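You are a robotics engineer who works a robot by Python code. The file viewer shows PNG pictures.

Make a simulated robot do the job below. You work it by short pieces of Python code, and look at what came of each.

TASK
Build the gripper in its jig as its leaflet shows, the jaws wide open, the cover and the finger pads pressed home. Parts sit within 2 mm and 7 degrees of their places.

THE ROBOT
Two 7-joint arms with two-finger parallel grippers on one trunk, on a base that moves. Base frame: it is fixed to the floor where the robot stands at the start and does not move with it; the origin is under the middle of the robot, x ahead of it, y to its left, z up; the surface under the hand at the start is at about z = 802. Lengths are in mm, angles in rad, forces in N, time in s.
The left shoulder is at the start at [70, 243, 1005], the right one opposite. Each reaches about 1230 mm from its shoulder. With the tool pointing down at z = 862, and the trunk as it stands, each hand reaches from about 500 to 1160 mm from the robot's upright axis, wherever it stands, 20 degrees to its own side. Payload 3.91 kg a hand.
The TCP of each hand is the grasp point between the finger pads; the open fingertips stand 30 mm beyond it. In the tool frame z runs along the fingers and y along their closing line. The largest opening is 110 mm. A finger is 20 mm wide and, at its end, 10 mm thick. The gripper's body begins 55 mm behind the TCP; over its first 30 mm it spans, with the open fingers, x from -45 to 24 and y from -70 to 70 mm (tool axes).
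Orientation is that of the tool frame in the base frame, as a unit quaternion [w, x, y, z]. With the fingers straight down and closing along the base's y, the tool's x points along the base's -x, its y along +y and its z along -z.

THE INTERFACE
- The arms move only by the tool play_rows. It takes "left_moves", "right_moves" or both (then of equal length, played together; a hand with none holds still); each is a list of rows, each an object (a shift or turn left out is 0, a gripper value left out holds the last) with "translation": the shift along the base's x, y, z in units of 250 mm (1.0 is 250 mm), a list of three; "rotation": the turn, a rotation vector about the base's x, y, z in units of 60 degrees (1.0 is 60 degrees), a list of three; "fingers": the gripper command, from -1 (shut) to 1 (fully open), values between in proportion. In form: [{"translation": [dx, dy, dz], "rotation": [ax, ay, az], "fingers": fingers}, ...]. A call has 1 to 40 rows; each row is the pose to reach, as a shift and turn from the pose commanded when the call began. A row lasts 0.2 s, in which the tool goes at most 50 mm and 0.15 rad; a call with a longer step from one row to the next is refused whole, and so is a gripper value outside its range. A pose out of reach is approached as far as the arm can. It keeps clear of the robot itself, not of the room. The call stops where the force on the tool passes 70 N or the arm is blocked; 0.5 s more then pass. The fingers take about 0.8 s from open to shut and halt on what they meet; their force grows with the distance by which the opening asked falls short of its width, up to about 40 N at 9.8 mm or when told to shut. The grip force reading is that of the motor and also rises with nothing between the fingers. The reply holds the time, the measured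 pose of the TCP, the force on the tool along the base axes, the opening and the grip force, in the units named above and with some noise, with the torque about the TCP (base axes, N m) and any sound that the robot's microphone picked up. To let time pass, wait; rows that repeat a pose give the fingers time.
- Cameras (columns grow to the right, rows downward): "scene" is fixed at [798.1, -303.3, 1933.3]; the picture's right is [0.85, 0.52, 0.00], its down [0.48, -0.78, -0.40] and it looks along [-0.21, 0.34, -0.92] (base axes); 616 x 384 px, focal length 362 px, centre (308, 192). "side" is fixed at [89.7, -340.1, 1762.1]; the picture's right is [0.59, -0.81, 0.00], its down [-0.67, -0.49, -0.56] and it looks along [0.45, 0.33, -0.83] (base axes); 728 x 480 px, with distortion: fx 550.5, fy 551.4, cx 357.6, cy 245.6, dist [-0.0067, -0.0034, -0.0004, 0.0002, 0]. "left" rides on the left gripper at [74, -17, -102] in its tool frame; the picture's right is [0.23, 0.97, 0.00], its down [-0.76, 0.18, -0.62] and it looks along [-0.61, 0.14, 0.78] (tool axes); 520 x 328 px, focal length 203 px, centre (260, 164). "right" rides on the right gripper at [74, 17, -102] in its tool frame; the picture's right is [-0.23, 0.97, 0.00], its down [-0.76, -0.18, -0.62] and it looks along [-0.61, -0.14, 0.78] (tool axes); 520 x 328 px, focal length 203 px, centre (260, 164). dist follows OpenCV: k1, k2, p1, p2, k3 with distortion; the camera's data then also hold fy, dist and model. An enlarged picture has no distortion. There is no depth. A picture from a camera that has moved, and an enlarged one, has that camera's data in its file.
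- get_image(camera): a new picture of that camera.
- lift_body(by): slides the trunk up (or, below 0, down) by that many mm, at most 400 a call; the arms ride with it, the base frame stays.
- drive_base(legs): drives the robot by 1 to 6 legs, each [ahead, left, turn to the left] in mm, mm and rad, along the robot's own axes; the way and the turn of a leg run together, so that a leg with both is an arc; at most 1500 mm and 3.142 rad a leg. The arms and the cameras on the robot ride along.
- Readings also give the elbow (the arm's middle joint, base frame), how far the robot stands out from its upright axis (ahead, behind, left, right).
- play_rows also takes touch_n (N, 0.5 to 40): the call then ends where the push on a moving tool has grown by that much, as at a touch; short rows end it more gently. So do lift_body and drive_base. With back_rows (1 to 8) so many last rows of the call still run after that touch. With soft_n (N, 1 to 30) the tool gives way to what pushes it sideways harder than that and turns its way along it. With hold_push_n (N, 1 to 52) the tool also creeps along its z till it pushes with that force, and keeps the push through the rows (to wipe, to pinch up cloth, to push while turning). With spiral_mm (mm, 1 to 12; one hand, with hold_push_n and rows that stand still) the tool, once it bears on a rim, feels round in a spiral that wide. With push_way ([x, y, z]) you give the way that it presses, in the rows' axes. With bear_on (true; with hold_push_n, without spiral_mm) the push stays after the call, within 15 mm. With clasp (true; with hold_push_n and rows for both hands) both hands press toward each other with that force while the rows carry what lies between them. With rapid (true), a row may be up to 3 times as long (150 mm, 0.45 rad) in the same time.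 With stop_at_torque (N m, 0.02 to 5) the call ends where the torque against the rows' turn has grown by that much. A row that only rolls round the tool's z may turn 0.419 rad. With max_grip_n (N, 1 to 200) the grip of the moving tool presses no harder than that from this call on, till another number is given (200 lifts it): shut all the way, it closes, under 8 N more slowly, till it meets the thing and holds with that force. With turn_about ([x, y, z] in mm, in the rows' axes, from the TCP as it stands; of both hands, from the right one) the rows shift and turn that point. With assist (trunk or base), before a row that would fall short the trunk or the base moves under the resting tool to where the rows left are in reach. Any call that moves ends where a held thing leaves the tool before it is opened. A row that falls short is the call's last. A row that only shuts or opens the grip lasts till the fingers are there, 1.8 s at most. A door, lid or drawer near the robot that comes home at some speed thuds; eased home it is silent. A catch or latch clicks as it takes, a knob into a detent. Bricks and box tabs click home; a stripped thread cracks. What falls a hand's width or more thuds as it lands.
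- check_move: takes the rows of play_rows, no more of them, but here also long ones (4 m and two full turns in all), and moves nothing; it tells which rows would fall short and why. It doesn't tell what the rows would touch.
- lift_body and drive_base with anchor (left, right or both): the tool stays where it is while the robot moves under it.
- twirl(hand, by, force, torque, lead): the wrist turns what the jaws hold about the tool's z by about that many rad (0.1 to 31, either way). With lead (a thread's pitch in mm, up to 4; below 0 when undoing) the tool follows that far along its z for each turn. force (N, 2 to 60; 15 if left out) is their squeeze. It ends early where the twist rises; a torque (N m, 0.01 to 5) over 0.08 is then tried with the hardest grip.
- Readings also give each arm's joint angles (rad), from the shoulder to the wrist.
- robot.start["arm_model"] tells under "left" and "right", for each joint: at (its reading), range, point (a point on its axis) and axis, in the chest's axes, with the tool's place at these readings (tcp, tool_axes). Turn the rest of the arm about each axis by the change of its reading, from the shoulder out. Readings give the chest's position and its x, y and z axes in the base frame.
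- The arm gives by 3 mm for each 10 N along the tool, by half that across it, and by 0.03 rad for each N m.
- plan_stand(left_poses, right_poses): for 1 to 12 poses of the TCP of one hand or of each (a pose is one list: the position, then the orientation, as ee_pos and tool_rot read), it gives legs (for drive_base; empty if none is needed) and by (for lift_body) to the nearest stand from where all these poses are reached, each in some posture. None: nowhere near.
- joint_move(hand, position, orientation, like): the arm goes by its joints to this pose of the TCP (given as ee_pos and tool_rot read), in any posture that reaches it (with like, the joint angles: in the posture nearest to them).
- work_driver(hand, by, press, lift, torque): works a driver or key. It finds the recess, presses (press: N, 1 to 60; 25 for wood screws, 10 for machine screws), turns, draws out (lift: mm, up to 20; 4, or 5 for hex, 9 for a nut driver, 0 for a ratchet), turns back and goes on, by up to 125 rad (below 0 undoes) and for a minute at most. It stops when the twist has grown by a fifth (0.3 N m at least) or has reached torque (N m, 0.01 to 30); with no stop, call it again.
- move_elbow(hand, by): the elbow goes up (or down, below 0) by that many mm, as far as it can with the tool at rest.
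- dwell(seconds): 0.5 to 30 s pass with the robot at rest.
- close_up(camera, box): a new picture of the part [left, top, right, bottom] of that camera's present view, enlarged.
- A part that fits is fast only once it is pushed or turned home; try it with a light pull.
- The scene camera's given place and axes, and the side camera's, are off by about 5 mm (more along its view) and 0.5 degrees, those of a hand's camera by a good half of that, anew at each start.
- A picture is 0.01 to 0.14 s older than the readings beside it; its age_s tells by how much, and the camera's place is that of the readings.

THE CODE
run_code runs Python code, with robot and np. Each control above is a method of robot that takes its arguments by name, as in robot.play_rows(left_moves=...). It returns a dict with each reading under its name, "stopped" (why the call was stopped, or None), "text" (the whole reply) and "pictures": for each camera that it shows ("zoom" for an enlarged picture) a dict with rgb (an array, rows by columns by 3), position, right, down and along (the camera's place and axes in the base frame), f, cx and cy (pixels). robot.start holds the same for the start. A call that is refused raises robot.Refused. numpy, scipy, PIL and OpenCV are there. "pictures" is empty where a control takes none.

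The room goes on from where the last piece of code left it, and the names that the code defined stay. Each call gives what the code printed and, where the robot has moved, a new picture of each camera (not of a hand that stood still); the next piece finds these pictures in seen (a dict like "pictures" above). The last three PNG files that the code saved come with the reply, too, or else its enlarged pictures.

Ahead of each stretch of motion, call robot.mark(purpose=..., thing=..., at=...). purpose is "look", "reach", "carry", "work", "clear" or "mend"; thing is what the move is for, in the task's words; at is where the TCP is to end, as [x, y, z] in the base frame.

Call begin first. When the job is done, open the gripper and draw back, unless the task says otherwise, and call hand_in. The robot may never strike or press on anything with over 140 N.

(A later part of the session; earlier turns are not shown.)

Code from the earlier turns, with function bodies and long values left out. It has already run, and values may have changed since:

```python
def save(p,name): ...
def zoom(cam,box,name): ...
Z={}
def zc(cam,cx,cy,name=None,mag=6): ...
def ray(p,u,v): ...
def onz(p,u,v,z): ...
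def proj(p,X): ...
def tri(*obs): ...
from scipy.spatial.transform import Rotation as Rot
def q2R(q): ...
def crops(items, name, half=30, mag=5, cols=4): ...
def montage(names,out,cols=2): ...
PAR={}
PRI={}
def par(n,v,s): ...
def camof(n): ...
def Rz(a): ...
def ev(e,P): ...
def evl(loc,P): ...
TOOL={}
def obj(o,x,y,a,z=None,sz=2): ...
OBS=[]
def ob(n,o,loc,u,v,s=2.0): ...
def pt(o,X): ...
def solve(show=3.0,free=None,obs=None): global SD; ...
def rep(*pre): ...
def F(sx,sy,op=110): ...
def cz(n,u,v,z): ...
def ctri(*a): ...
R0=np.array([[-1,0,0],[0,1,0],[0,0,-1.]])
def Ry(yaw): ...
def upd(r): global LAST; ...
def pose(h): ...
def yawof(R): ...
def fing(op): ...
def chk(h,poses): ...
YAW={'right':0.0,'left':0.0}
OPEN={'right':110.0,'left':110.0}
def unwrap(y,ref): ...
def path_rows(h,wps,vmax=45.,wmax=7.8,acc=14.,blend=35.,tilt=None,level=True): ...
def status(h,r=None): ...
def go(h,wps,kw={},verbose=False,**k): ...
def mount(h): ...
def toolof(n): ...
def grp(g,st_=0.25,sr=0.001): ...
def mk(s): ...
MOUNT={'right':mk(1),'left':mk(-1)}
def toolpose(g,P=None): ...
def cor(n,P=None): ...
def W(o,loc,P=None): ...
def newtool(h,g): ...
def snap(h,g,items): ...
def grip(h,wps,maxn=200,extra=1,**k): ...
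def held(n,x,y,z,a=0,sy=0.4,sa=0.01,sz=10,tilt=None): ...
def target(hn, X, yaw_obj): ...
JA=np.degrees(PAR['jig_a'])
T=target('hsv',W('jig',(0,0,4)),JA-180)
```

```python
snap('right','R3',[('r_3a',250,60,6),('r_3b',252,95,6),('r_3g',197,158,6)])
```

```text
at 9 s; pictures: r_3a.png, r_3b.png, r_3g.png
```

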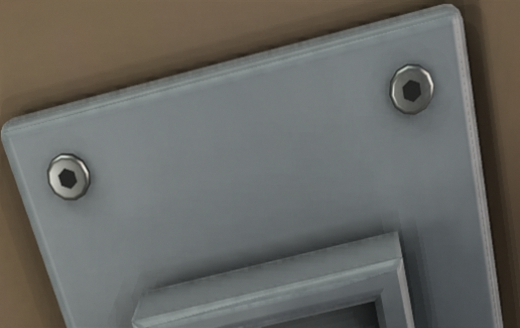

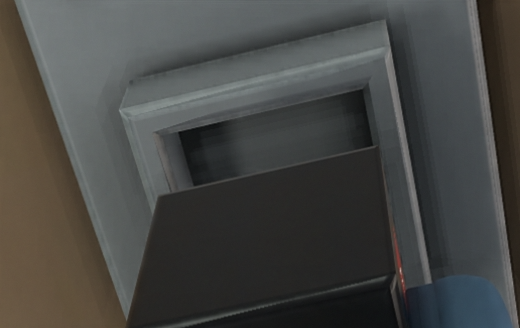

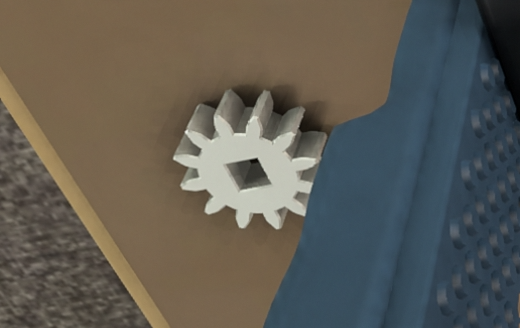

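```python
ob('r_3a','jig','(j_sx,j_sy,j_sh)',68,177,1.5);ob('r_3a','jig','(j_sx,-j_sy,j_sh)',412,90,1.5)
ob('r_3b','jig','(j_ox,j_oy,j_ph)',131,80);ob('r_3b','jig','(j_ox,-j_oy,j_ph)',386,19)
ob('r_3b','jig','(j_ox,j_oy,j_oh)',119,112,3);ob('r_3b','jig','(j_ox,-j_oy,j_oh)',390,49,3)
ob('r_3b','hsv@R3','(-s_l,-s_w,0)',159,195);ob('r_3b','hsv@R3','(-s_l,s_w,0)',377,146)
ob('sd_3','hsv@R3','(s_l,-s_w,0)',404,290,1.5);ob('sd_3','hsv@R3','(s_l,-s_w,s_h)',425,236,1.5);ob('sd_3','hsv@R3','(s_l,s_w,s_h)',485,180,1.5);ob('sd_3','hsv@R3','(-s_l,-s_w,0)',306,204,1.5)
ob('sd_3','jig','(j_sx,j_sy,j_sh)',213,233,1.2);ob('sd_3','jig','(-j_sx,j_sy,j_sh)',416,412,1.2);ob('sd_3','jig','(-j_sx,-j_sy,j_sh)',514,315,1.2)
par('g_q',3.6,1)
# pinion: square hole's corners
for n,uvs in (('r_3g',((225,164),(257,158),(272,184),(240,190))),('sd_jig',((301,402),(316,416),(303,430),(287,415))),('sc_jig',((130,145),(138,154),(128,163),(120,153)))):
    c=W('ge','(0,0,g_h)')
    for uv in uvs:
        X=cz(n,*uv,c[2]);cm=np.mean([cz(n,*w,c[2]) for w in uvs],0);d=X-cm
        a=np.degrees(np.arctan2(d[1],d[0]));print(n,round(a,1),round((a-45+45)%90-45,1),np.linalg.norm(d).round(2),cm)
        k=int(np.round((a-45-(-10))/90))%4
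        ob(n,'ge',['(g_q,g_q,g_h)','(-g_q,g_q,g_h)','(-g_q,-g_q,g_h)','(g_q,-g_q,g_h)'][k],*uv)
PAR['ge_a']=np.radians(-10)
OBS[:]=[o for o in OBS if not (o[0]=='sd_house' and o[2].endswith(',0)'))]
solve()
rep('right','f','zt','jig','j_','s_','hsv','R3','ge','g_','ho','h_')
print('servo bottom',W('hsv@R3',(0,0,0)),'jig',W('jig',(0,0,4)))
```

```text
r_3g 125.2 -9.8 4.58 [ 483.21 -261.46  809.67]
r_3g 35.1 -9.9 4.42 [ 483.21 -261.46  809.67]
r_3g -54.2 -9.2 4.61 [ 483.21 -261.46  809.67]
r_3g -145.3 -10.3 4.47 [ 483.21 -261.46  809.67]
sd_jig 33.6 -11.4 4.32 [ 483.39 -262.72  809.67]
sd_jig -54.9 -9.9 4.28 [ 483.39 -262.72  809.67]
sd_jig -144.6 -9.6 4.46 [ 483.39 -262.72  809.67]
sd_jig 123.2 -11.8 4.42 [ 483.39 -262.72  809.67]
sc_jig 120.1 -14.9 4.42 [ 483.66 -263.11  809.67]
sc_jig 30.0 -15.0 4.62 [ 483.66 -263.11  809.67]
sc_jig -59.5 -14.5 4.67 [ 483.66 -263.11  809.67]
sc_jig -153.0 -18.0 4.66 [ 483.66 -263.11  809.67]
res ('sc_lf', 'L0', '(-1*fw,-1*(55.0+fg),fl)', 296, 338) [ 0.56 -5.01]
res ('sc_jig', 'jig', '(-1*j_ox,1*j_oy,j_oh)', 251, 203) [-2.95  0.59]
rms 0.9251062076439056
right_t0=1.05±0.44  right_r0=-0.15±0.17  right_t1=-0.53±0.55  right_r1=-0.04±0.14  right_t2=3.60±0.63  right_r2=0.28±0.09
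fw=9.76±0.13  fg=0.97±0.20  fl=30.20±0.54
zt=802.87±0.63
jig_x=574.89±0.28  jig_y=-230.44±0.32  jig_a=79.30±0.13
j_sx=41.94±0.12  j_sy=23.97±0.11  j_sh=5.33±0.51  j_ox=24.66±0.17  j_oy=18.87±0.14  j_oh=17.90±0.73  j_px=49.25±0.29  j_py=31.52±0.29  j_ph=4.25±0.60  j_ix=20.50±4.00  j_iy=15.00±4.00
s_l=19.77±0.11  s_w=13.83±0.08  s_h=36.51±0.34  s_t=49.83±0.44
hsv_x=0.58±0.28  hsv_y=0.15±0.17  hsv_z=-50.80±0.55  hsv_a=-0.48±0.28
R3_t0=0.14±0.24  R3_r0=-0.02±0.06  R3_t1=-0.43±0.29  R3_r1=0.00±0.06  R3_t2=0.11±0.24  R3_r2=-0.01±0.06
ge_x=483.04±0.39  ge_y=-261.97±0.41  ge_a=-10.74±2.07
g_h=6.74±0.63  g_q=3.19±0.12
ho_x=580.39±0.59  ho_y=-426.04±0.52  ho_a=46.12±0.26
h_l=54.98±0.28  h_w=25.66±0.26  h_h=20.78±1.10  h_f=11.72±1.48
servo bottom [ 576.39 -230.24  843.6 ] jig [ 574.89 -230.44  806.87]
at 9 s; pictures: none, as the robot has not moved
```

```python
JA=np.degrees(PAR['jig_a'])
T=target('hsv',W('jig',(0,0,4)),JA-180);print(T)
r=go('right',[(T[0],T[1],875,T[3])],acc=6)
p,_=pose('right');print('err',p[:2]-T[:2],YAW['right']-T[3])
def lower(h,T,zend,step=4.0,touch=6,fix=True,kw={},gain=1.0):
    p0,Rc=pose(h);y0=unwrap(yawof(Rc),YAW[h])
    n=max(2,int(np.ceil((p0[2]-zend)/step)))
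    d=np.r_[(T[:2]-p0[:2])*gain,0] if fix else np.zeros(3)
    rv=Rot.from_matrix(Ry(T[3])@Rc.T).as_rotvec()*gain if fix else np.zeros(3)
    rows=[]
    for i in range(1,n+1):
        dz=(zend-p0[2])*i/n
        rows.append(dict(translation=[float(x) for x in (d+[0,0,dz])/250],rotation=[float(x) for x in np.degrees(rv)/60]))
    k=dict(kw)
    if touch: k['touch_n']=touch
    r=upd(robot.play_rows(**{h+'_moves':rows},**k));YAW[h]=unwrap(yawof(pose(h)[1]),YAW[h]);status(h);return r
if np.linalg.norm(p[:2]-T[:2])<1.5:
    r=lower('right',T,T[2]-3,step=3,touch=8)
    print(r['text'])
```

```text
[ 574.85 -229.84  857.67 -100.23]
right t 10.1 pos [ 576.1 -229.4  874.3] yaw -100.39 lean [-0.07  0.09] F [ 0.3  0.1 -0.3] T [ 0.01 -0.01 -0.01] open 27.1 grip 40.1 stopped None
err [1.25 0.44] -0.16365642717160256
right t 11.4 pos [ 573.7 -230.   872.2] yaw -100.23 lean [-0.37  0.44] F [ 1.9 -0.4  1.7] T [-0.04 -0.07  0.  ] open 27.1 grip 40.0 stopped stopped in row 4 (right hand): the force on the tool changed by as much as was asked; the commanded pose now lies on the row's line, as far along as the tool got
clock: 11.4
left_ee_pos: [586.0, 262.1, 1140.0]
left_tool_rot: [-0.001, 0.0, 1.0, 0.001]
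left_contact_force: [0.1, 0.3, 0.0]
left_ft_torque: [-0.02, -0.02, -0.02]
left_opening: 110.2
left_finger_force: 0.0
left_joint angles: [1.845, 0.962, -1.187, 2.046, -1.122, 2.016, -1.923]
left_elbow: [392.5, 664.3, 1105.1]
right_ee_pos: [573.7, -230.0, 872.2]
right_tool_rot: [0.005, 0.767, 0.641, 0.0]
right_contact_force: [1.9, -0.4, 1.7]
right_ft_torque: [-0.04, -0.07, 0.0]
right_opening: 27.1
right_finger_force: 40.0
right_joint angles: [1.724, 1.042, -1.592, 2.292, -1.456, 1.604, -0.141]
right_elbow: [372.0, -689.0, 1044.6]
right joints allow a turn about the tool's z of: [3.142, -2.793]
trunk travel left (down, up): [-445.0, 495.0]
robot x, y, heading: [-2.6, -1.3, -0.001]
stands out: [645.0, 270.0, 757.0, 769.0]
chest position: [8.5, -0.4, 999.3]
chest axes: [[1.0, 0.0, -0.0081], [0.0, 1.0, 0.0], [0.0081, 0.0, 1.0]]
stopped in row 4 (right hand): the force on the tool changed by as much as was asked; the commanded pose now lies on the row's line, as far along as the tool got
at 11 s; pictures: scene, right, side
```

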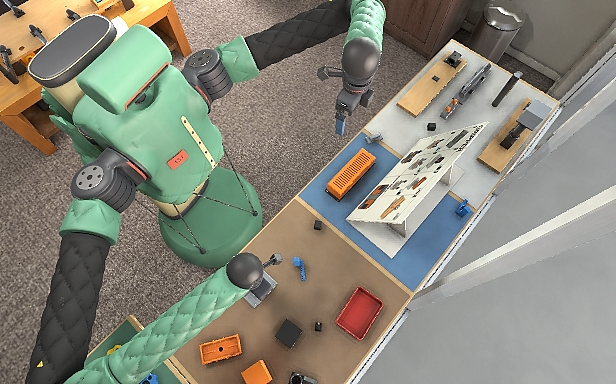

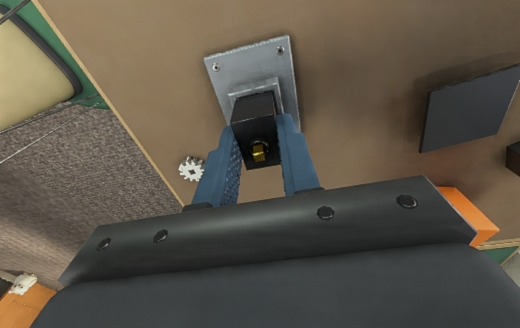

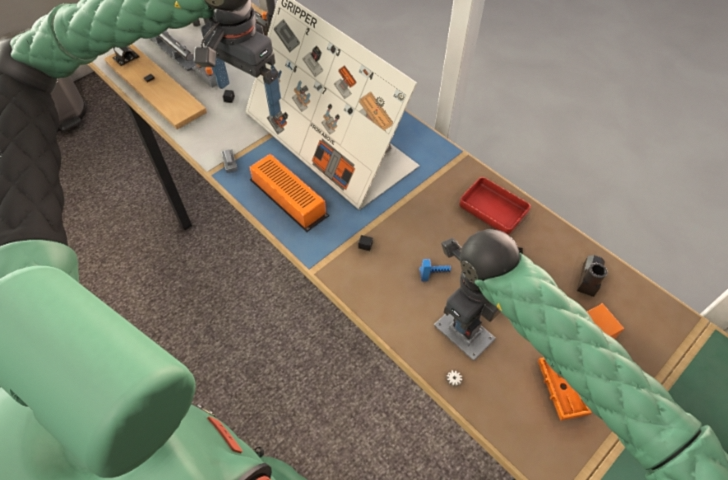

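```python
snap('right','R4',[('r_4a',250,60,6),('r_4b',255,100,6)])
zc('side',465,325,'sd_4')
print(W('hsv@R4',(0,0,0)),W('jig',(0,0,'j_oh') if 0 else '(0,0,j_oh)'))
for L in ('(-s_l,-s_w,0)','(-s_l,s_w,0)'): print(proj(cor('r_4b'),W('hsv@R4',L)))
for L in ('(j_ox,j_oy,j_ph)','(j_ox,-j_oy,j_ph)','(j_ox,j_oy,j_oh)','(j_ox,-j_oy,j_oh)'): print(proj(cor('r_4b'),W('jig',L)))
for L in ('(j_sx,j_sy,j_sh)','(j_sx,-j_sy,j_sh)'): print(proj(cor('r_4a'),W('jig',L)))
```

```text
[ 574.07 -230.99  821.4 ] [ 574.89 -230.44  820.77]
[[142.42 165.48]]
[[360.15 115.68]]
[[106.93  91.21]]
[[389.92  23.01]]
[[ 95.31 128.88]]
[[398.49  57.  ]]
[[ 52.07 206.59]]
[[438.24 107.07]]
at 11 s; pictures: r_4a.png, r_4b.png, sd_4.png
```

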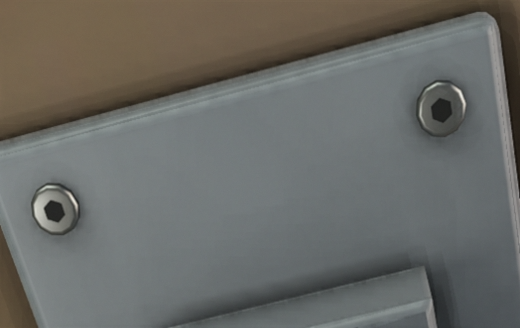

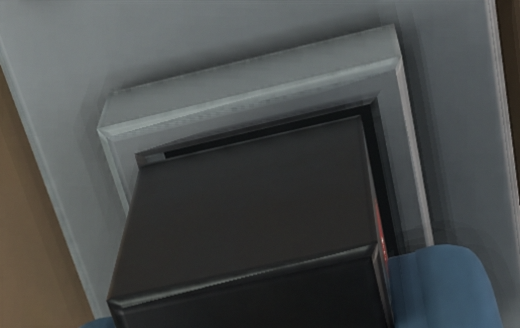

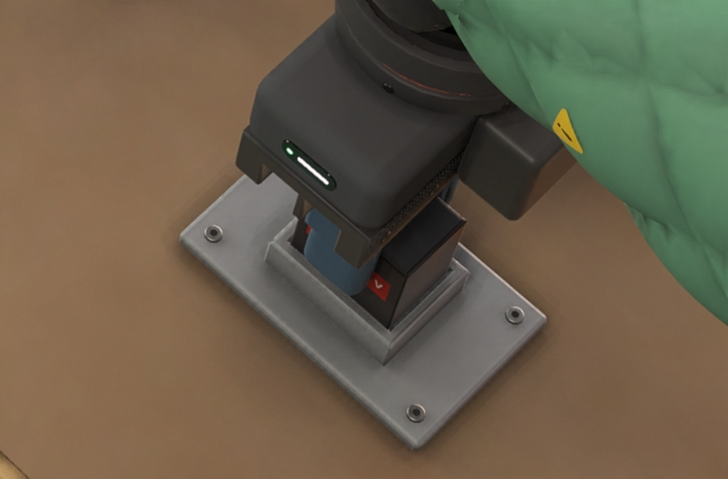

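```python
def rel(h,steps,**kw):
    rows=[]
    for s in steps:
        d=dict(translation=[float(x)/250 for x in s[:3]],rotation=[0,0,float(s[3])/60 if len(s)>3 else 0])
        if len(s)>4: d['fingers']=fing(s[4]);OPEN[h]=s[4]
        rows.append(d)
    r=upd(robot.play_rows(**{h+'_moves':rows},**kw));YAW[h]=unwrap(yawof(pose(h)[1]),YAW[h]);status(h);return r
r=rel('right',[(1.1,0.6,0)]+[(1.1,0.6,-z) for z in (1.5,3,6,9,12,14,16,18)],touch_n=14)
```

```text
right t 13.0 pos [ 575.4 -228.8  871.1] yaw -100.14 lean [-0.31  0.19] F [ 3.5 -0.8 -1.5] T [-0.08 -0.1   0.03] open 27.1 grip 40.2 stopped stopped in row 6 (right hand): the force on the tool changed by as much as was asked; the commanded pose now lies on the row's line, as far along as the tool got
at 13 s; pictures: scene, side
```

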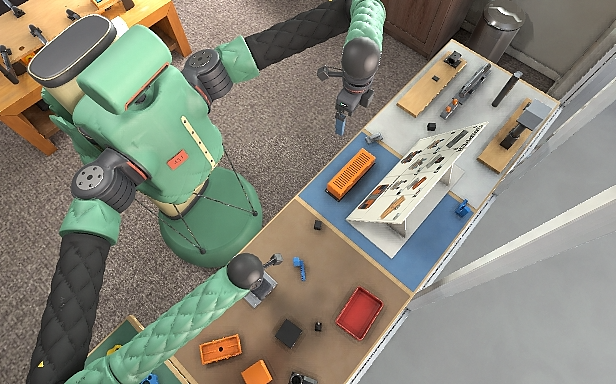

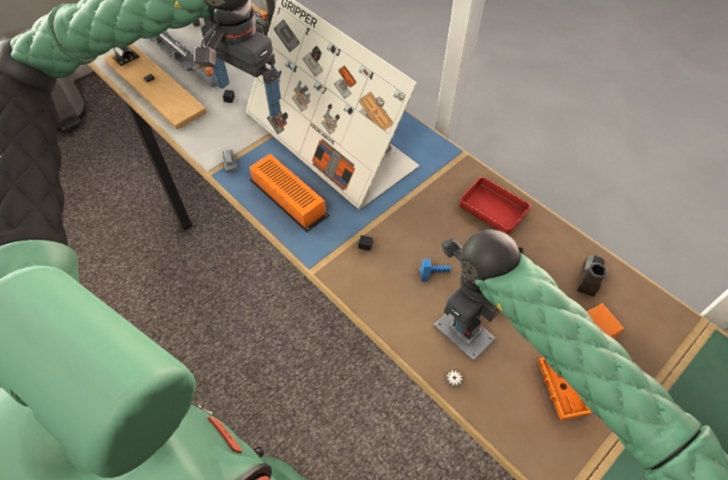

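```python
print(r['text'])
snap('right','R5',[('r_5b',255,100,6),('r_5c',258,140,4)])
zc('side',465,325,'sd_5')
print(W('hsv@R5',(0,0,0)),W('jig','(0,0,j_oh)'))
for L in ('(-s_l,-s_w,0)','(-s_l,s_w,0)'): print(proj(cor('r_5b'),W('hsv@R5',L)))
for L in ('(j_ox,j_oy,j_ph)','(j_ox,-j_oy,j_ph)','(j_ox,j_oy,j_oh)','(j_ox,-j_oy,j_oh)'): print(proj(cor('r_5b'),W('jig',L)))
```

```text
clock: 13.0
left_ee_pos: [586.1, 262.0, 1140.1]
left_tool_rot: [-0.001, 0.0, 1.0, 0.001]
left_contact_force: [0.8, -0.8, 1.0]
left_ft_torque: [-0.02, -0.01, -0.02]
left_opening: 110.2
left_finger_force: 0.0
left_joint angles: [1.845, 0.962, -1.187, 2.046, -1.122, 2.016, -1.923]
left_elbow: [392.5, 664.3, 1105.1]
right_ee_pos: [575.4, -228.8, 871.1]
right_tool_rot: [0.003, 0.767, 0.642, 0.001]
right_contact_force: [3.5, -0.8, -1.5]
right_ft_torque: [-0.08, -0.1, 0.03]
right_opening: 27.1
right_finger_force: 40.2
right_joint angles: [1.717, 1.042, -1.587, 2.29, -1.457, 1.604, -0.145]
right_elbow: [374.5, -691.3, 1043.5]
right joints allow a turn about the tool's z of: [3.142, -2.793]
trunk travel left (down, up): [-445.0, 495.0]
robot x, y, heading: [-2.6, -1.3, -0.001]
stands out: [645.0, 270.0, 757.0, 769.0]
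chest position: [8.5, -0.5, 999.2]
chest axes: [[1.0, 0.0, -0.0082], [0.0, 1.0, 0.0001], [0.0082, -0.0001, 1.0]]
stopped in row 6 (right hand): the force on the tool changed by as much as was asked; the commanded pose now lies on the row's line, as far along as the tool got
[ 575.71 -229.57  820.3 ] [ 574.89 -230.44  820.77]
[[142.42 165.48]]
[[360.15 115.68]]
[[100.91 108.9 ]]
[[382.96  42.09]]
[[ 88.57 147.3 ]]
[[390.71  76.95]]
at 13 s; pictures: r_5b.png, r_5c.png, sd_5.png
```

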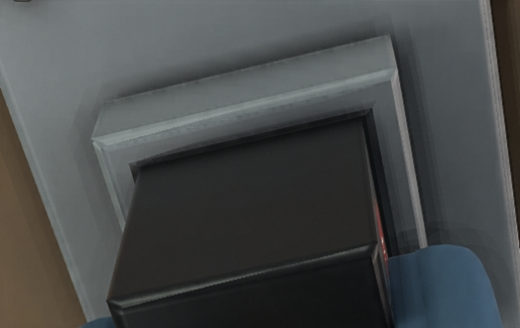

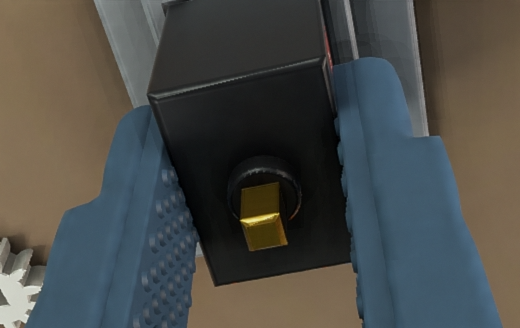

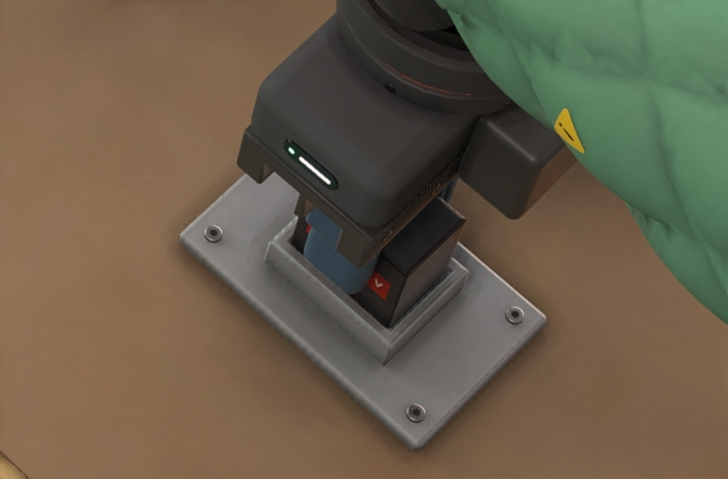

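```python
r=rel('right',[(0,0,0)]*6,hold_push_n=15,spiral_mm=2)
print(r['text'])
```

```text
right t 19.3 pos [ 576.9 -229.5  859.4] yaw -100.39 lean [ 1.12 -0.26] F [-1.6  0.9  1.4] T [0.05 0.01 0.05] open 27.1 grip 40.3 stopped stopped in row 6 (right hand): it sank and bears again, or is held from two sides; the commanded pose is now the measured one
clock: 19.3
left_ee_pos: [586.3, 262.3, 1139.9]
left_tool_rot: [-0.001, 0.0, 1.0, 0.001]
left_contact_force: [-0.2, 0.3, 0.5]
left_mean force: [0.02, -0.06, 0.01]
left_ft_torque: [-0.01, -0.01, -0.01]
left_opening: 110.2
left_finger_force: 0.1
left_joint angles: [1.843, 0.962, -1.187, 2.044, -1.122, 2.016, -1.925]
left_elbow: [391.8, 666.8, 1103.6]
right_ee_pos: [576.9, -229.5, 859.4]
right_tool_rot: [-0.008, 0.768, 0.64, -0.006]
right_contact_force: [-1.6, 0.9, 1.4]
right_mean force: [0.42, -0.98, 6.15]
right_ft_torque: [0.05, 0.01, 0.05]
right_opening: 27.1
right_finger_force: 40.3
right_joint angles: [1.688, 1.042, -1.581, 2.278, -1.456, 1.6, -0.15]
right_elbow: [374.0, -691.8, 1034.9]
right joints allow a turn about the tool's z of: [3.142, -2.793]
the right tool went since the first touch: [1.4, -0.4, 0.3]
trunk travel left (down, up): [-445.0, 495.0]
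robot x, y, heading: [-2.5, -1.3, -0.001]
stands out: [645.0, 270.0, 757.0, 769.0]
chest position: [8.3, -0.3, 999.1]
chest axes: [[1.0, 0.0001, -0.0079], [-0.0001, 1.0, -0.0001], [0.0079, 0.0001, 1.0]]
stopped in row 6 (right hand): it sank and bears again, or is held from two sides; the commanded pose is now the measured one
at 19 s; pictures: scene, right, side
```

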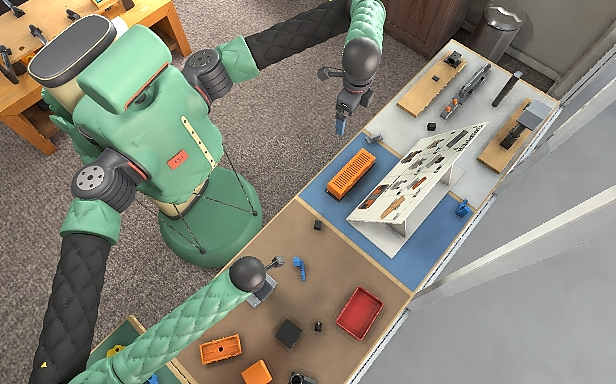

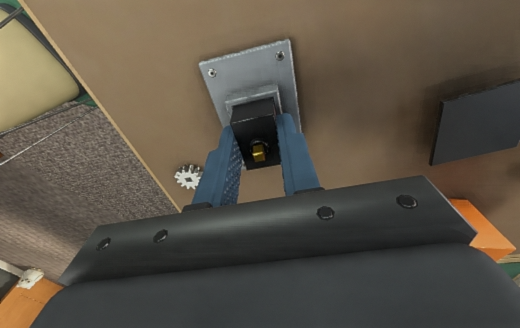

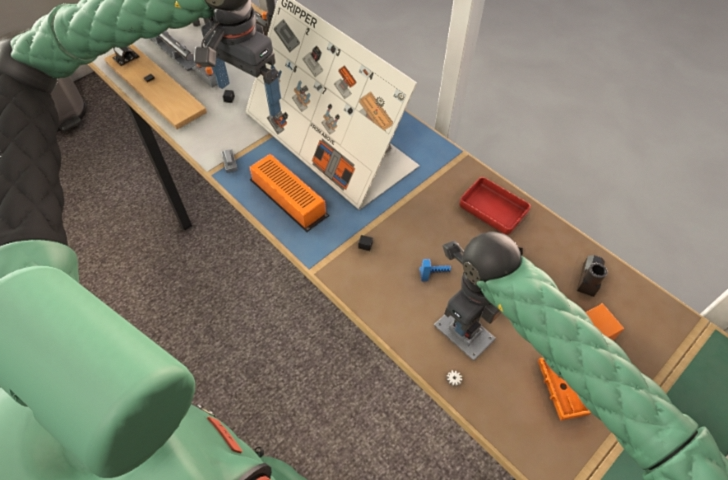

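```python
def release(h,op,wps,pause=1,kw={},**k):
    # open where the hand stands, then flow on along the waypoints
    OPEN[h]=op
    rows,end=path_rows(h,wps,**k)
    first=dict(translation=[0,0,0],rotation=[0,0,0],fingers=fing(op))
    rows=[dict(first) for _ in range(pause)]+rows
    assert len(rows)<=40
    r=upd(robot.play_rows(**{h+'_moves':rows},**kw))
    YAW[h]=unwrap(yawof(pose(h)[1]),end[3]);OPEN[h]=end[4];status(h);return r
robot.mark(purpose='clear',thing='servo',at=[576,-230,910])
p,_=pose('right')
r=release('right',46,[(p[0],p[1],905,YAW['right'],52)])
robot.mark(purpose='reach',thing='housing',at=[580,-426,840])
r=go('right',[(578,-300,915,-112,66),(580.4,-426,885,-133.9,74)])
snap('right','R6',[('r_6',258,105,2.4)])
zc('side',465,325,'sd_6');zc('scene',258,288,'sc_6')
```

```text
right t 20.7 pos [ 574.4 -229.7  904.5] yaw -100.30 lean [-0.23  0.1 ] F [1.2 0.4 1.2] T [-0.04  0.    0.  ] open 51.9 grip 0.1 stopped None
right t 23.1 pos [ 582.6 -427.7  883.4] yaw -133.95 lean [-0.02 -0.26] F [ 0.5 -0.1  0.1] T [ 0.   -0.03  0.01] open 73.3 grip 0.0 stopped None
at 23 s; pictures: scene, right, side, r_6.png, sd_6.png, sc_6.png
```

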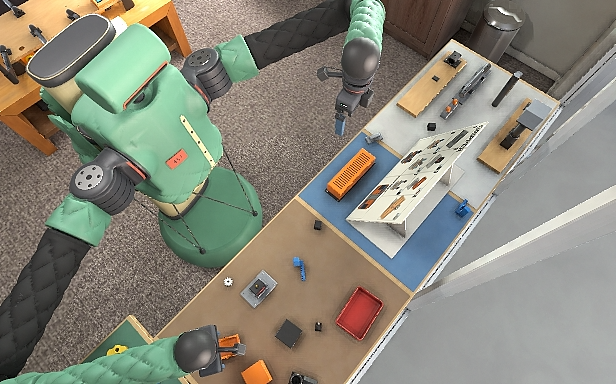

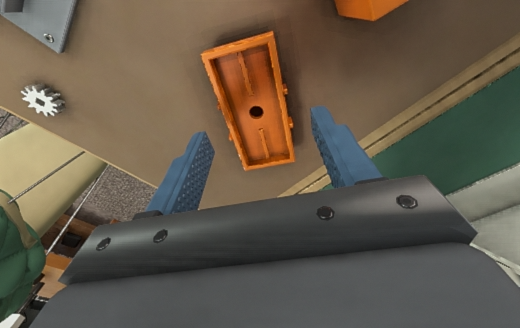

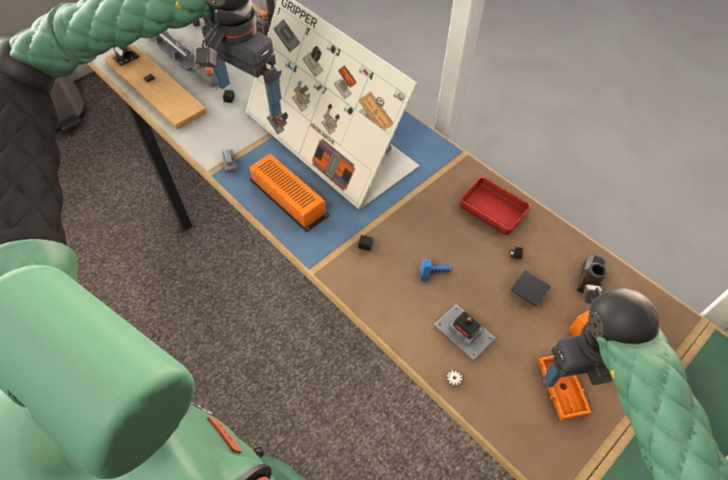

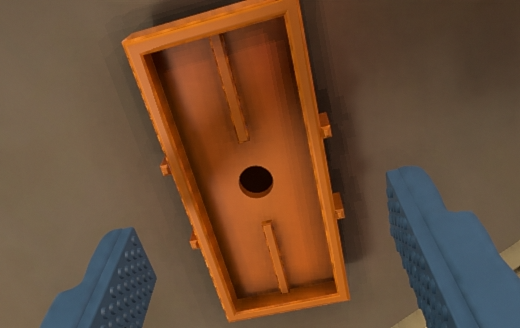

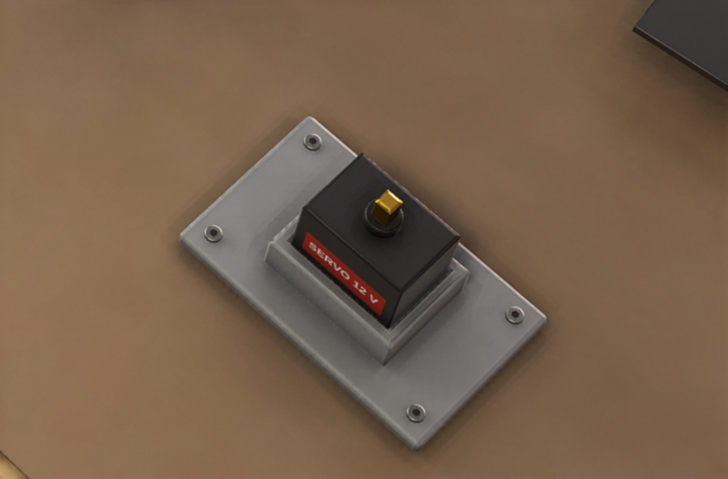

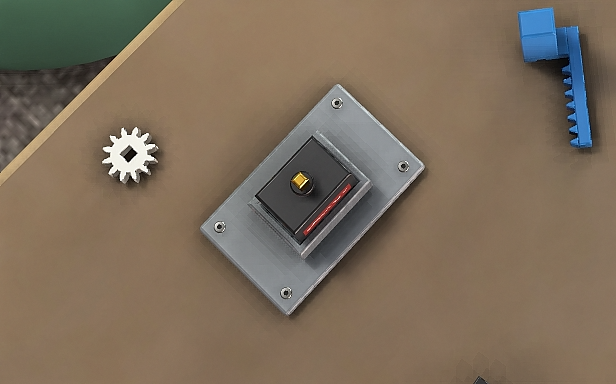

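```python
snap('right','R6',[('r_6a',243,62,4),('r_6b',265,135,4),('r_6c',45,95,6)])
```

```text
at 23 s; pictures: r_6a.png, r_6b.png, r_6c.png
```

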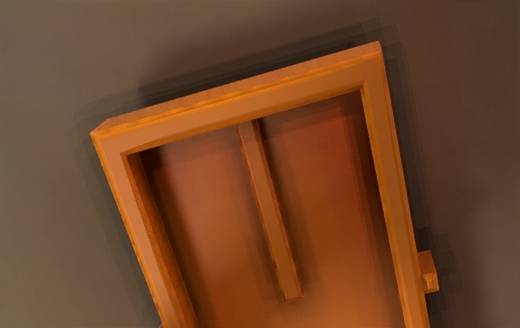

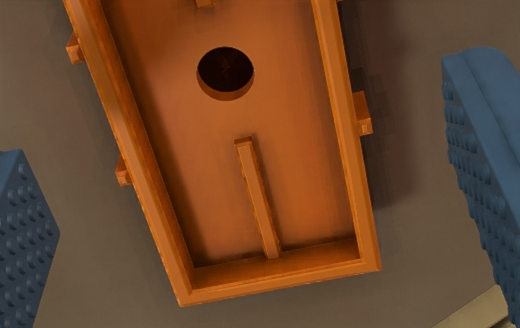

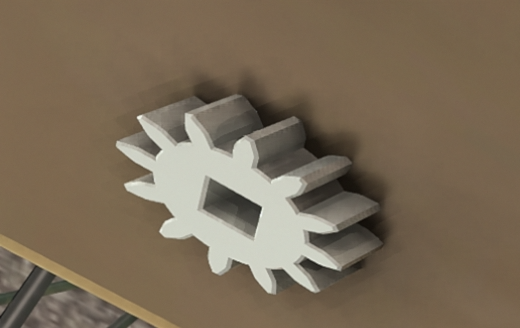

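```python
for g in TOOL:
    for i in range(3):
        if f'{g}_t{i}' in PRI: PRI[f'{g}_t{i}']=(0,0.6);PRI[f'{g}_r{i}']=(0,0.002)
def newtool(h,g):
    TOOL[g]=pose(h);grp(g,0.6,0.002)
def auto(n,o,cands,picks,s=2.0):
    c=cor(n);pr=np.array([proj(c,W(o,L))[0] for L in cands])
    for uv in picks:
        k=int(np.argmin(np.linalg.norm(pr-uv,axis=1)));ob(n,o,cands[k],*uv,s)
        if np.linalg.norm(pr[k]-uv)>25: print('far',n,uv,cands[k],pr[k])
def box4(a,b,z): return [f'({i}*{a},{j}*{b},{z})' for i in (1,-1) for j in (1,-1)]
for k,v in dict(h_b=6,h_li=51,h_wi=21.5,h_r=16,h_rz=14).items(): par(k,v,4)
ob('r_6a','ho','(h_l,h_w,h_h)',90,134);ob('r_6a','ho','(h_l,-h_w,h_h)',382,54);ob('r_6a','ho','(h_l,h_w,h_b)',105,119);ob('r_6a','ho','(h_l,-h_w,h_b)',378,40)
ob('r_6b','ho','(-h_l,h_w,h_h)',180,307);ob('r_6b','ho','(-h_l,-h_w,h_h)',382,269);ob('r_6b','ho','(0,0,h_f)',226,73)
ob('r_6b','ho','(-h_li,h_wi,h_f)',194,268,3);ob('r_6b','ho','(-h_li,-h_wi,h_f)',354,237,3)
ob('r_6b','ho','(-h_li,h_wi,h_h)',194,290,3);ob('r_6b','ho','(-h_li,-h_wi,h_h)',360,259,3);ob('r_6a','ho','(h_li,h_wi,h_h)',121,153,3);ob('r_6a','ho','(h_li,-h_wi,h_h)',362,86,3)
ob('r_6b','ho','(-h_r,0,h_rz)',243,143);ob('r_6a','ho','(h_r,0,h_rz)',293,298);ob('sd_house','ho','(h_r,0,h_rz)',334,193);ob('sd_house','ho','(-h_r,0,h_rz)',377,298)
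ob('sd_house','ho','(-h_l,h_w,h_b)',337,451);ob('sd_house','ho','(h_l,h_w,h_b)',201,97)
ob('r_6b','R6',F(1,1,73.3),442,58);ob('r_6b','R6',F(1,-1,73.3),22,149);ob('r_6b','R6',F(-1,-1,73.3),60,235)
auto('r_6c','ge',box4('g_q','g_q','g_h'),[(207,175),(263,206),(254,241),(200,208)],3)
obj('sj',574.9,-230.4,79.3,808,4)
auto('sd_6','sj',box4('s_l','s_w','s_h'),[(302,206),(361,153),(461,238),(402,293)],1.5);ob('sd_6','sj','(0,0,s_t)',390,201,1.5)
auto('sc_6','sj',box4('s_l','s_w','s_h'),[(255,196),(312,137),(352,174),(294,233)],1.5);ob('sc_6','sj','(0,0,s_t)',300,180,1.5)
solve(show=3.5)
rep('right','f','zt','jig','j_','s_','sj','R6','ge','g_','ho','h_')
t,R=toolpose('R6');print('true tool',t,yawof(R),'housing',W('ho',(0,0,0)))
```

```text
res ('sc_lf', 'L0', '(-1*fw,-1*(55.0+fg),fl)', 296, 338) [ 0.27 -4.19]
res ('sc_house', 'ho', '(1*h_l,1*h_w,h_h)', 412, 98) [-3.91 -0.17]
rms 0.9291016214575356
right_t0=1.14±0.41  right_r0=-0.14±0.17  right_t1=-0.51±0.54  right_r1=-0.10±0.14  right_t2=3.32±0.62  right_r2=0.18±0.09
fw=9.76±0.11  fg=1.03±0.19  fl=30.22±0.55
zt=802.77±0.65
jig_x=574.75±0.38  jig_y=-230.64±0.37  jig_a=79.34±0.14
j_sx=41.94±0.13  j_sy=23.98±0.11  j_sh=5.57±0.52  j_ox=24.65±0.17  j_oy=18.87±0.14  j_oh=18.18±0.74  j_px=49.24±0.29  j_py=31.48±0.29  j_ph=4.51±0.62  j_ix=20.50±4.00  j_iy=15.00±4.00
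s_l=19.81±0.10  s_w=13.83±0.08  s_h=36.47±0.34  s_t=49.93±0.43
sj_x=574.75±0.46  sj_y=-230.66±0.41  sj_a=79.03±0.52  sj_z=808.04±0.90
R6_t0=0.38±0.51  R6_r0=0.01±0.10  R6_t1=0.08±0.45  R6_r1=0.03±0.11  R6_t2=0.12±0.46  R6_r2=-0.04±0.09
ge_x=482.86±0.46  ge_y=-262.32±0.46  ge_a=-10.42±1.58
g_h=7.03±0.66  g_q=3.28±0.09
ho_x=579.89±0.47  ho_y=-426.22±0.49  ho_a=46.37±0.15
h_l=54.84±0.21  h_w=25.88±0.15  h_h=21.78±0.76  h_f=12.25±0.91  h_b=7.93±1.01  h_li=50.67±0.34  h_wi=21.43±0.29  h_r=16.33±0.26  h_rz=838.97±49.55
true tool [ 582.98 -427.62  883.52] -133.98975665995633 housing [ 579.89 -426.22  802.77]
at 23 s; pictures: none, as the robot has not moved
```

```python
r=grip('right',[(580.0,-426.2,842,-133.65,66)],acc=9)
snap('right','R7',[('r_7a',243,70,3.3),('r_7b',265,160,4)])
zc('side',565,385,'sd_7')
```

```text
right t 25.3 pos [ 579.2 -424.5  841.9] yaw -133.84 lean [-0.18  0.42] F [-0.5 -0.4 -1. ] T [ 0.02 -0.02  0.01] open 51.0 grip 40.1 stopped None
at 25 s; pictures: scene, right, side, r_7a.png, r_7b.png, sd_7.png
```

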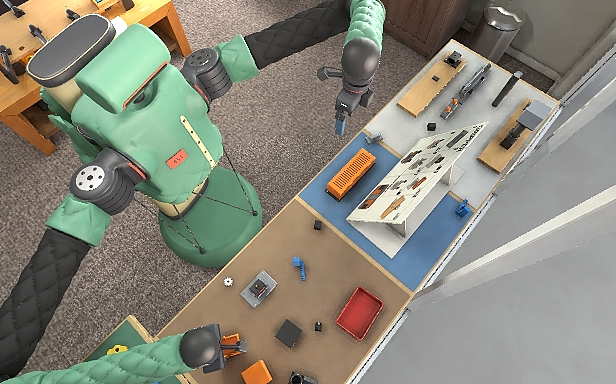

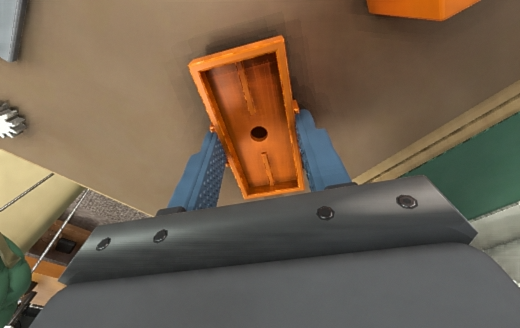

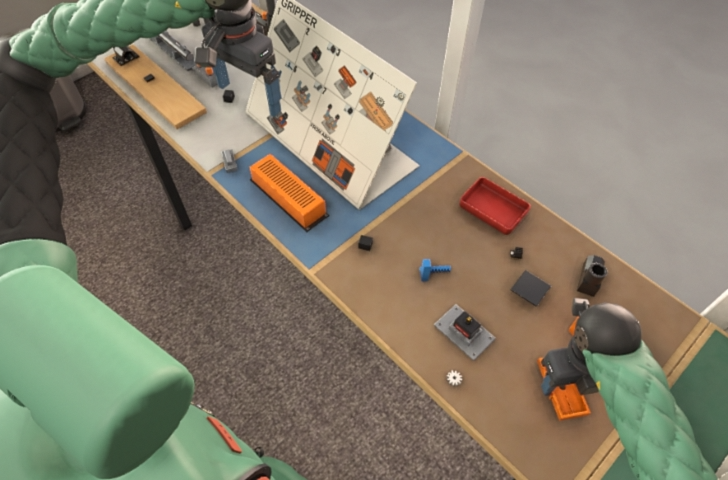

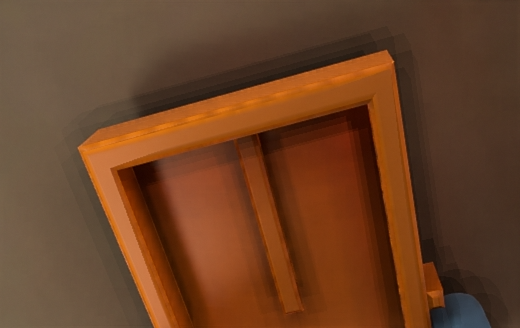

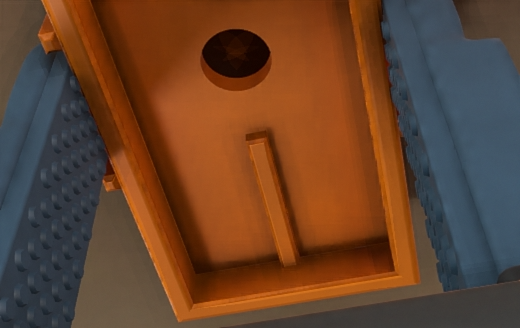

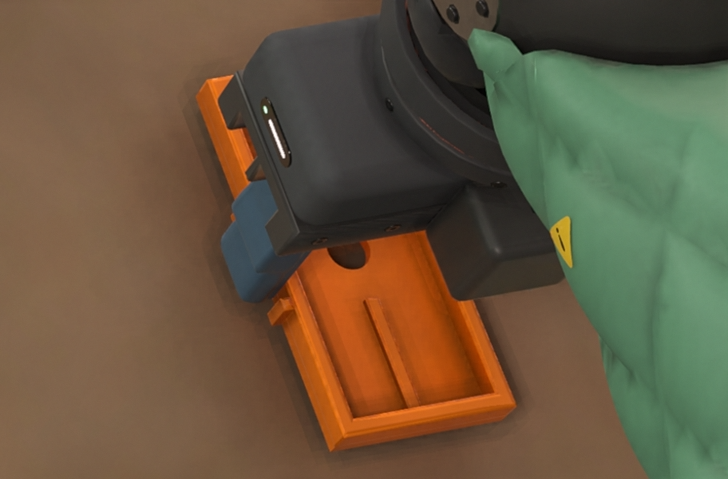

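```python
held('hho',0,0,802.8-841.9,a=180,sz=0.8,tilt=0.005)
H='hho@R7'
auto('r_7a',H,box4('h_l','h_w','h_h'),[(78,149),(394,64)]);auto('r_7a',H,box4('h_l','h_w','h_b'),[(98,130),(387,50)]);auto('r_7a',H,box4('h_li','h_wi','h_h'),[(117,170),(371,101)],3)
ob('r_7a',H,'(h_r,0,h_rz)',293,311)
auto('r_7b',H,box4('h_l','h_w','h_h'),[(178,322),(419,283)]);auto('r_7b',H,box4('h_li','h_wi','h_h'),[(193,305),(396,273)],3)
ob('r_7b',H,'(0,0,h_f)',236,60);ob('r_7b',H,'(-h_r,0,h_rz)',258,141)
ob('sd_7',H,'(-h_l,-h_w,h_h)',516,405);ob('sd_7',H,'(-h_l,h_w,h_b)',331,452);ob('sd_7',H,'(h_l,h_w,h_b)',196,97);ob('sd_7',H,'(-h_r,0,h_rz)',372,299)
solve(show=3.5)
rep('hho','h_','R7')
SJ=W('sj',(0,0,0));T=target('hho',[SJ[0],SJ[1],SJ[2]+PAR['s_h']-8],79.2);T[3]=unwrap(T[3],-100);print(T)
robot.mark(purpose='carry',thing='housing',at=[float(x) for x in T[:3]])
p,_=pose('right')
r=go('right',[(p[0],p[1],922,-132),(T[0],T[1],922,T[3]),(T[0],T[1],T[2]+17,T[3])],blend=30)
snap('right','R8',[('r_8a',250,125,4),('r_8b',243,50,3.3)])
zc('side',465,325,'sd_8')
```

```text
res ('sc_lf', 'L0', '(-1*fw,-1*(55.0+fg),fl)', 296, 338) [ 0.31 -4.23]
res ('sc_house', 'ho', '(1*h_l,1*h_w,h_h)', 412, 98) [-3.71 -0.19]
res ('sd_house', 'ho', '(-1*h_l,1*h_w,h_h)', 352, 432) [-0.67  3.63]
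rms 0.9156163843830808
hho_x=-0.12±0.35  hho_y=-0.01±0.17  hho_z=-39.48±0.59  hho_a=179.96±0.15  hho_r0=-0.01±0.26  hho_r1=0.13±0.24
h_l=54.87±0.18  h_w=25.89±0.12  h_h=21.39±0.67  h_f=12.03±0.77  h_b=7.88±0.82  h_li=50.62±0.26  h_wi=21.41±0.21  h_r=16.39±0.20  h_rz=834.40±41.29
R7_t0=-0.25±0.49  R7_r0=-0.00±0.11  R7_t1=-0.37±0.42  R7_r1=0.00±0.11  R7_t2=-0.08±0.57  R7_r2=0.00±0.11
[ 574.83 -230.67  876.1  -100.76]
right t 28.3 pos [ 575.8 -230.2  894.6] yaw -100.55 lean [ 0.32 -0.03] F [-0.4 -0.6 -0.9] T [-0.02 -0.01  0.02] open 51.0 grip 40.0 stopped None
at 28 s; pictures: scene, right, side, r_8a.png, r_8b.png, sd_8.png
```

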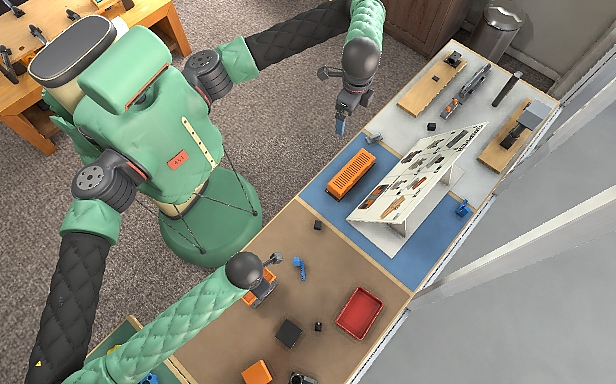

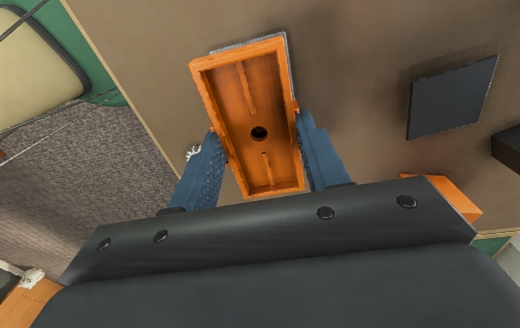

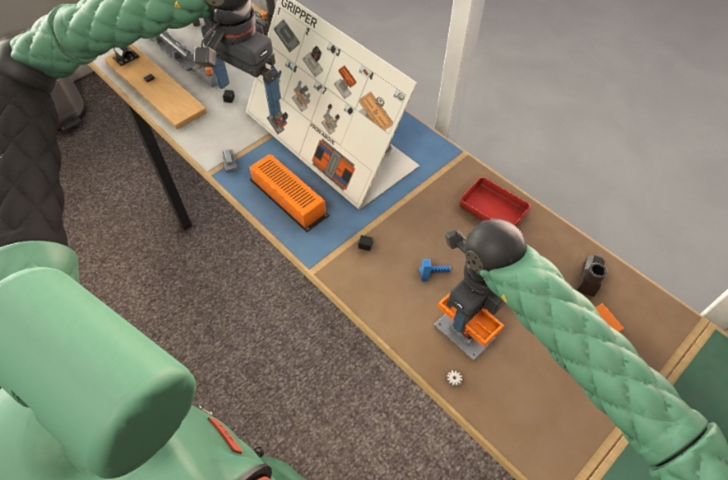

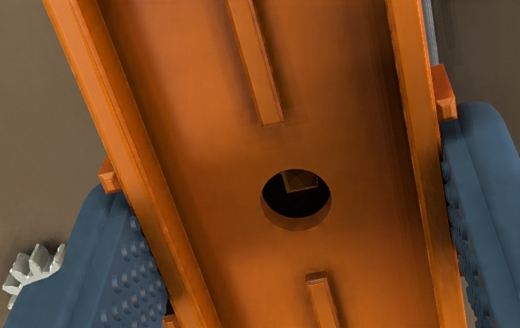

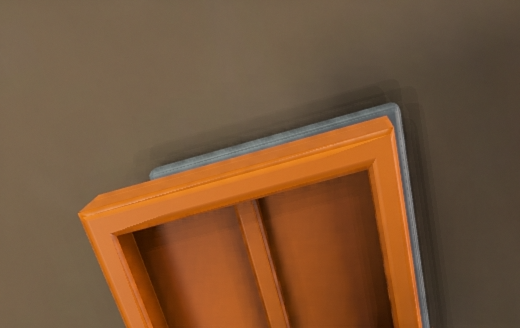

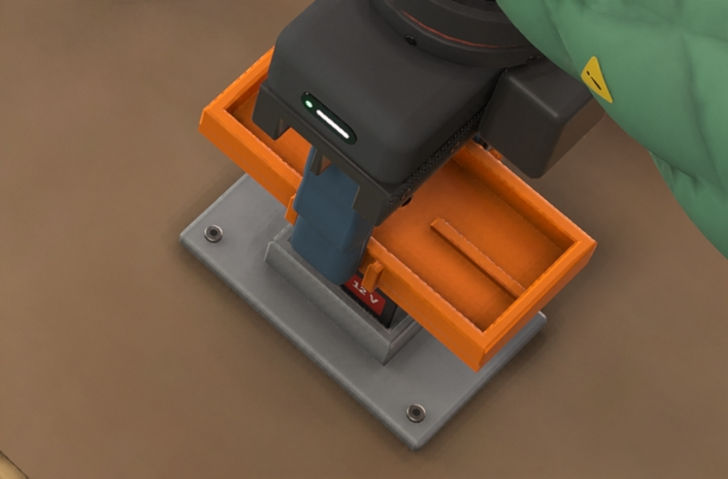

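```python
H='hho@R8'
par('s_q',3.1,0.3)
auto('r_8a','sj',box4('s_q','s_q','s_t'),[(287,193),(317,187)])
ob('r_8a',H,'(0,0,h_f)',296,200);ob('r_8a',H,'(h_r,0,h_rz)',273,124);ob('r_8a',H,'(-h_r,0,h_rz)',317,281)
auto('sd_8',H,box4('h_l','h_w','h_h'),[(597,243),(484,349),(203,110)]);auto('sd_8',H,box4('h_l','h_w','h_b'),[(478,373),(198,129)]);ob('sd_8',H,'(-h_r,0,h_rz)',436,222)
solve(show=3.5)
rep('hho','R8','sj','s_q')
def relrep(H,o,L=(0,0,0),Lo=(0,0,0)):
    a=W(H,L);b=W(o,Lo);ax=W(H,np.array(evl(L,PAR))+[10,0,0])-a;az=W(H,np.array(evl(L,PAR))+[0,0,10])-a
    print('held',a,'target',b,'delta',b-a,'held yaw %.2f'%np.degrees(np.arctan2(ax[1],ax[0])),'up tilt',np.degrees(az[:2]/10))
    return b-a
d=relrep(H,'sj',(0,0,0),'(0,0,s_h-8)')
print(proj(cor('r_8b'),W('jig','(j_px,j_py,0)')),proj(cor('r_8b'),W('jig','(j_px,-j_py,0)')))
```

```text
res ('sc_lf', 'L0', '(-1*fw,-1*(55.0+fg),fl)', 296, 338) [ 0.22 -4.48]
res ('sc_house', 'ho', '(1*h_l,1*h_w,h_h)', 412, 98) [-3.74 -0.19]
res ('sd_house', 'ho', '(-1*h_l,1*h_w,h_h)', 352, 432) [-0.74  3.72]
res ('r_6a', 'ho', '(h_l,-h_w,h_h)', 382, 54) [-0.41 -3.5 ]
res ('sd_8', 'hho@R8', '(-1*h_l,1*h_w,h_h)', 484, 349) [1.55 3.47]
rms 0.9294970475786161
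hho_x=-0.02±0.32  hho_y=-0.04±0.16  hho_z=-39.54±0.58  hho_a=179.96±0.14  hho_r0=-0.02±0.26  hho_r1=0.09±0.22
R8_t0=-0.79±0.39  R8_r0=-0.01±0.11  R8_t1=-0.06±0.38  R8_r1=0.01±0.11  R8_t2=-0.22±0.50  R8_r2=-0.00±0.11
sj_x=575.06±0.37  sj_y=-230.52±0.35  sj_a=79.04±0.52  sj_z=808.06±0.77
s_q=2.99±0.20
held [ 574.74 -230.22  854.84] target [ 575.06 -230.52  836.49] delta [  0.32  -0.3  -18.35] held yaw 79.41 up tilt [ 0.34 -0.11]
[[150.67 172.13]] [[395.78 105.02]]
at 28 s; pictures: none, as the robot has not moved
```

```python
r=rel('right',[(0.3,-0.3,-z,-0.2) for z in (4,8,11,14,17,19,21,23,25)],touch_n=12)
```

```text
right t 30.6 pos [ 574.1 -231.8  877.7] yaw -100.62 lean [ 0.15 -0.18] F [0.2 2.7 1.6] T [ 0.04 -0.03 -0.01] open 51.0 grip 39.7 stopped stopped in row 9 (right hand): the force on the tool changed by as much as was asked; the commanded pose now lies on the row's line, as far along as the tool got
at 31 s; pictures: scene, right, side
```

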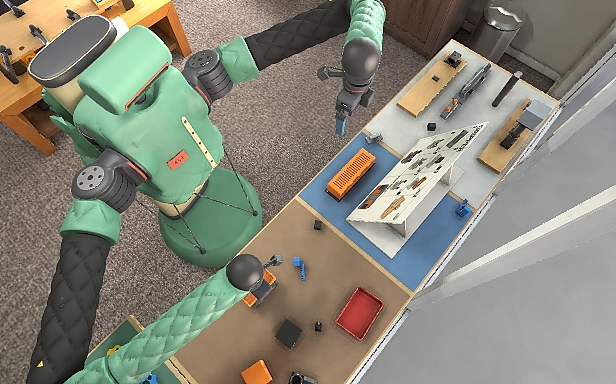

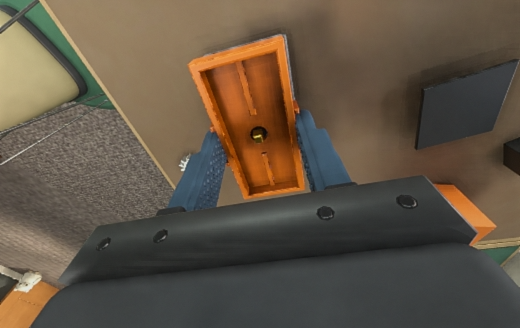

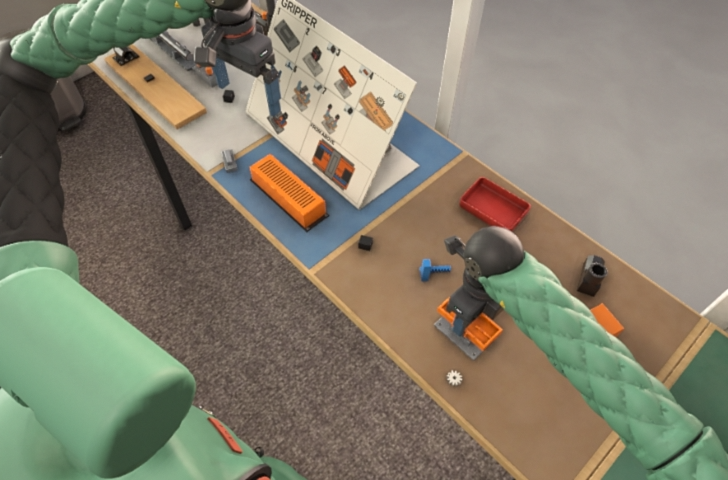

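```python
snap('right','R9',[('r_9a',258,130,6)])
zc('side',465,325,'sd_9')
for L in box4('s_q','s_q','s_t'): print(proj(cor('r_9a'),W('sj',L)))
print(proj(cor('r_9a'),W('hho@R9','(0,0,h_f)')))
```

```text
[[237.75 194.47]]
[[290.16 183.97]]
[[250.42 238.8 ]]
[[301.54 228.84]]
[[266.12 188.29]]
at 31 s; pictures: r_9a.png, sd_9.png
```

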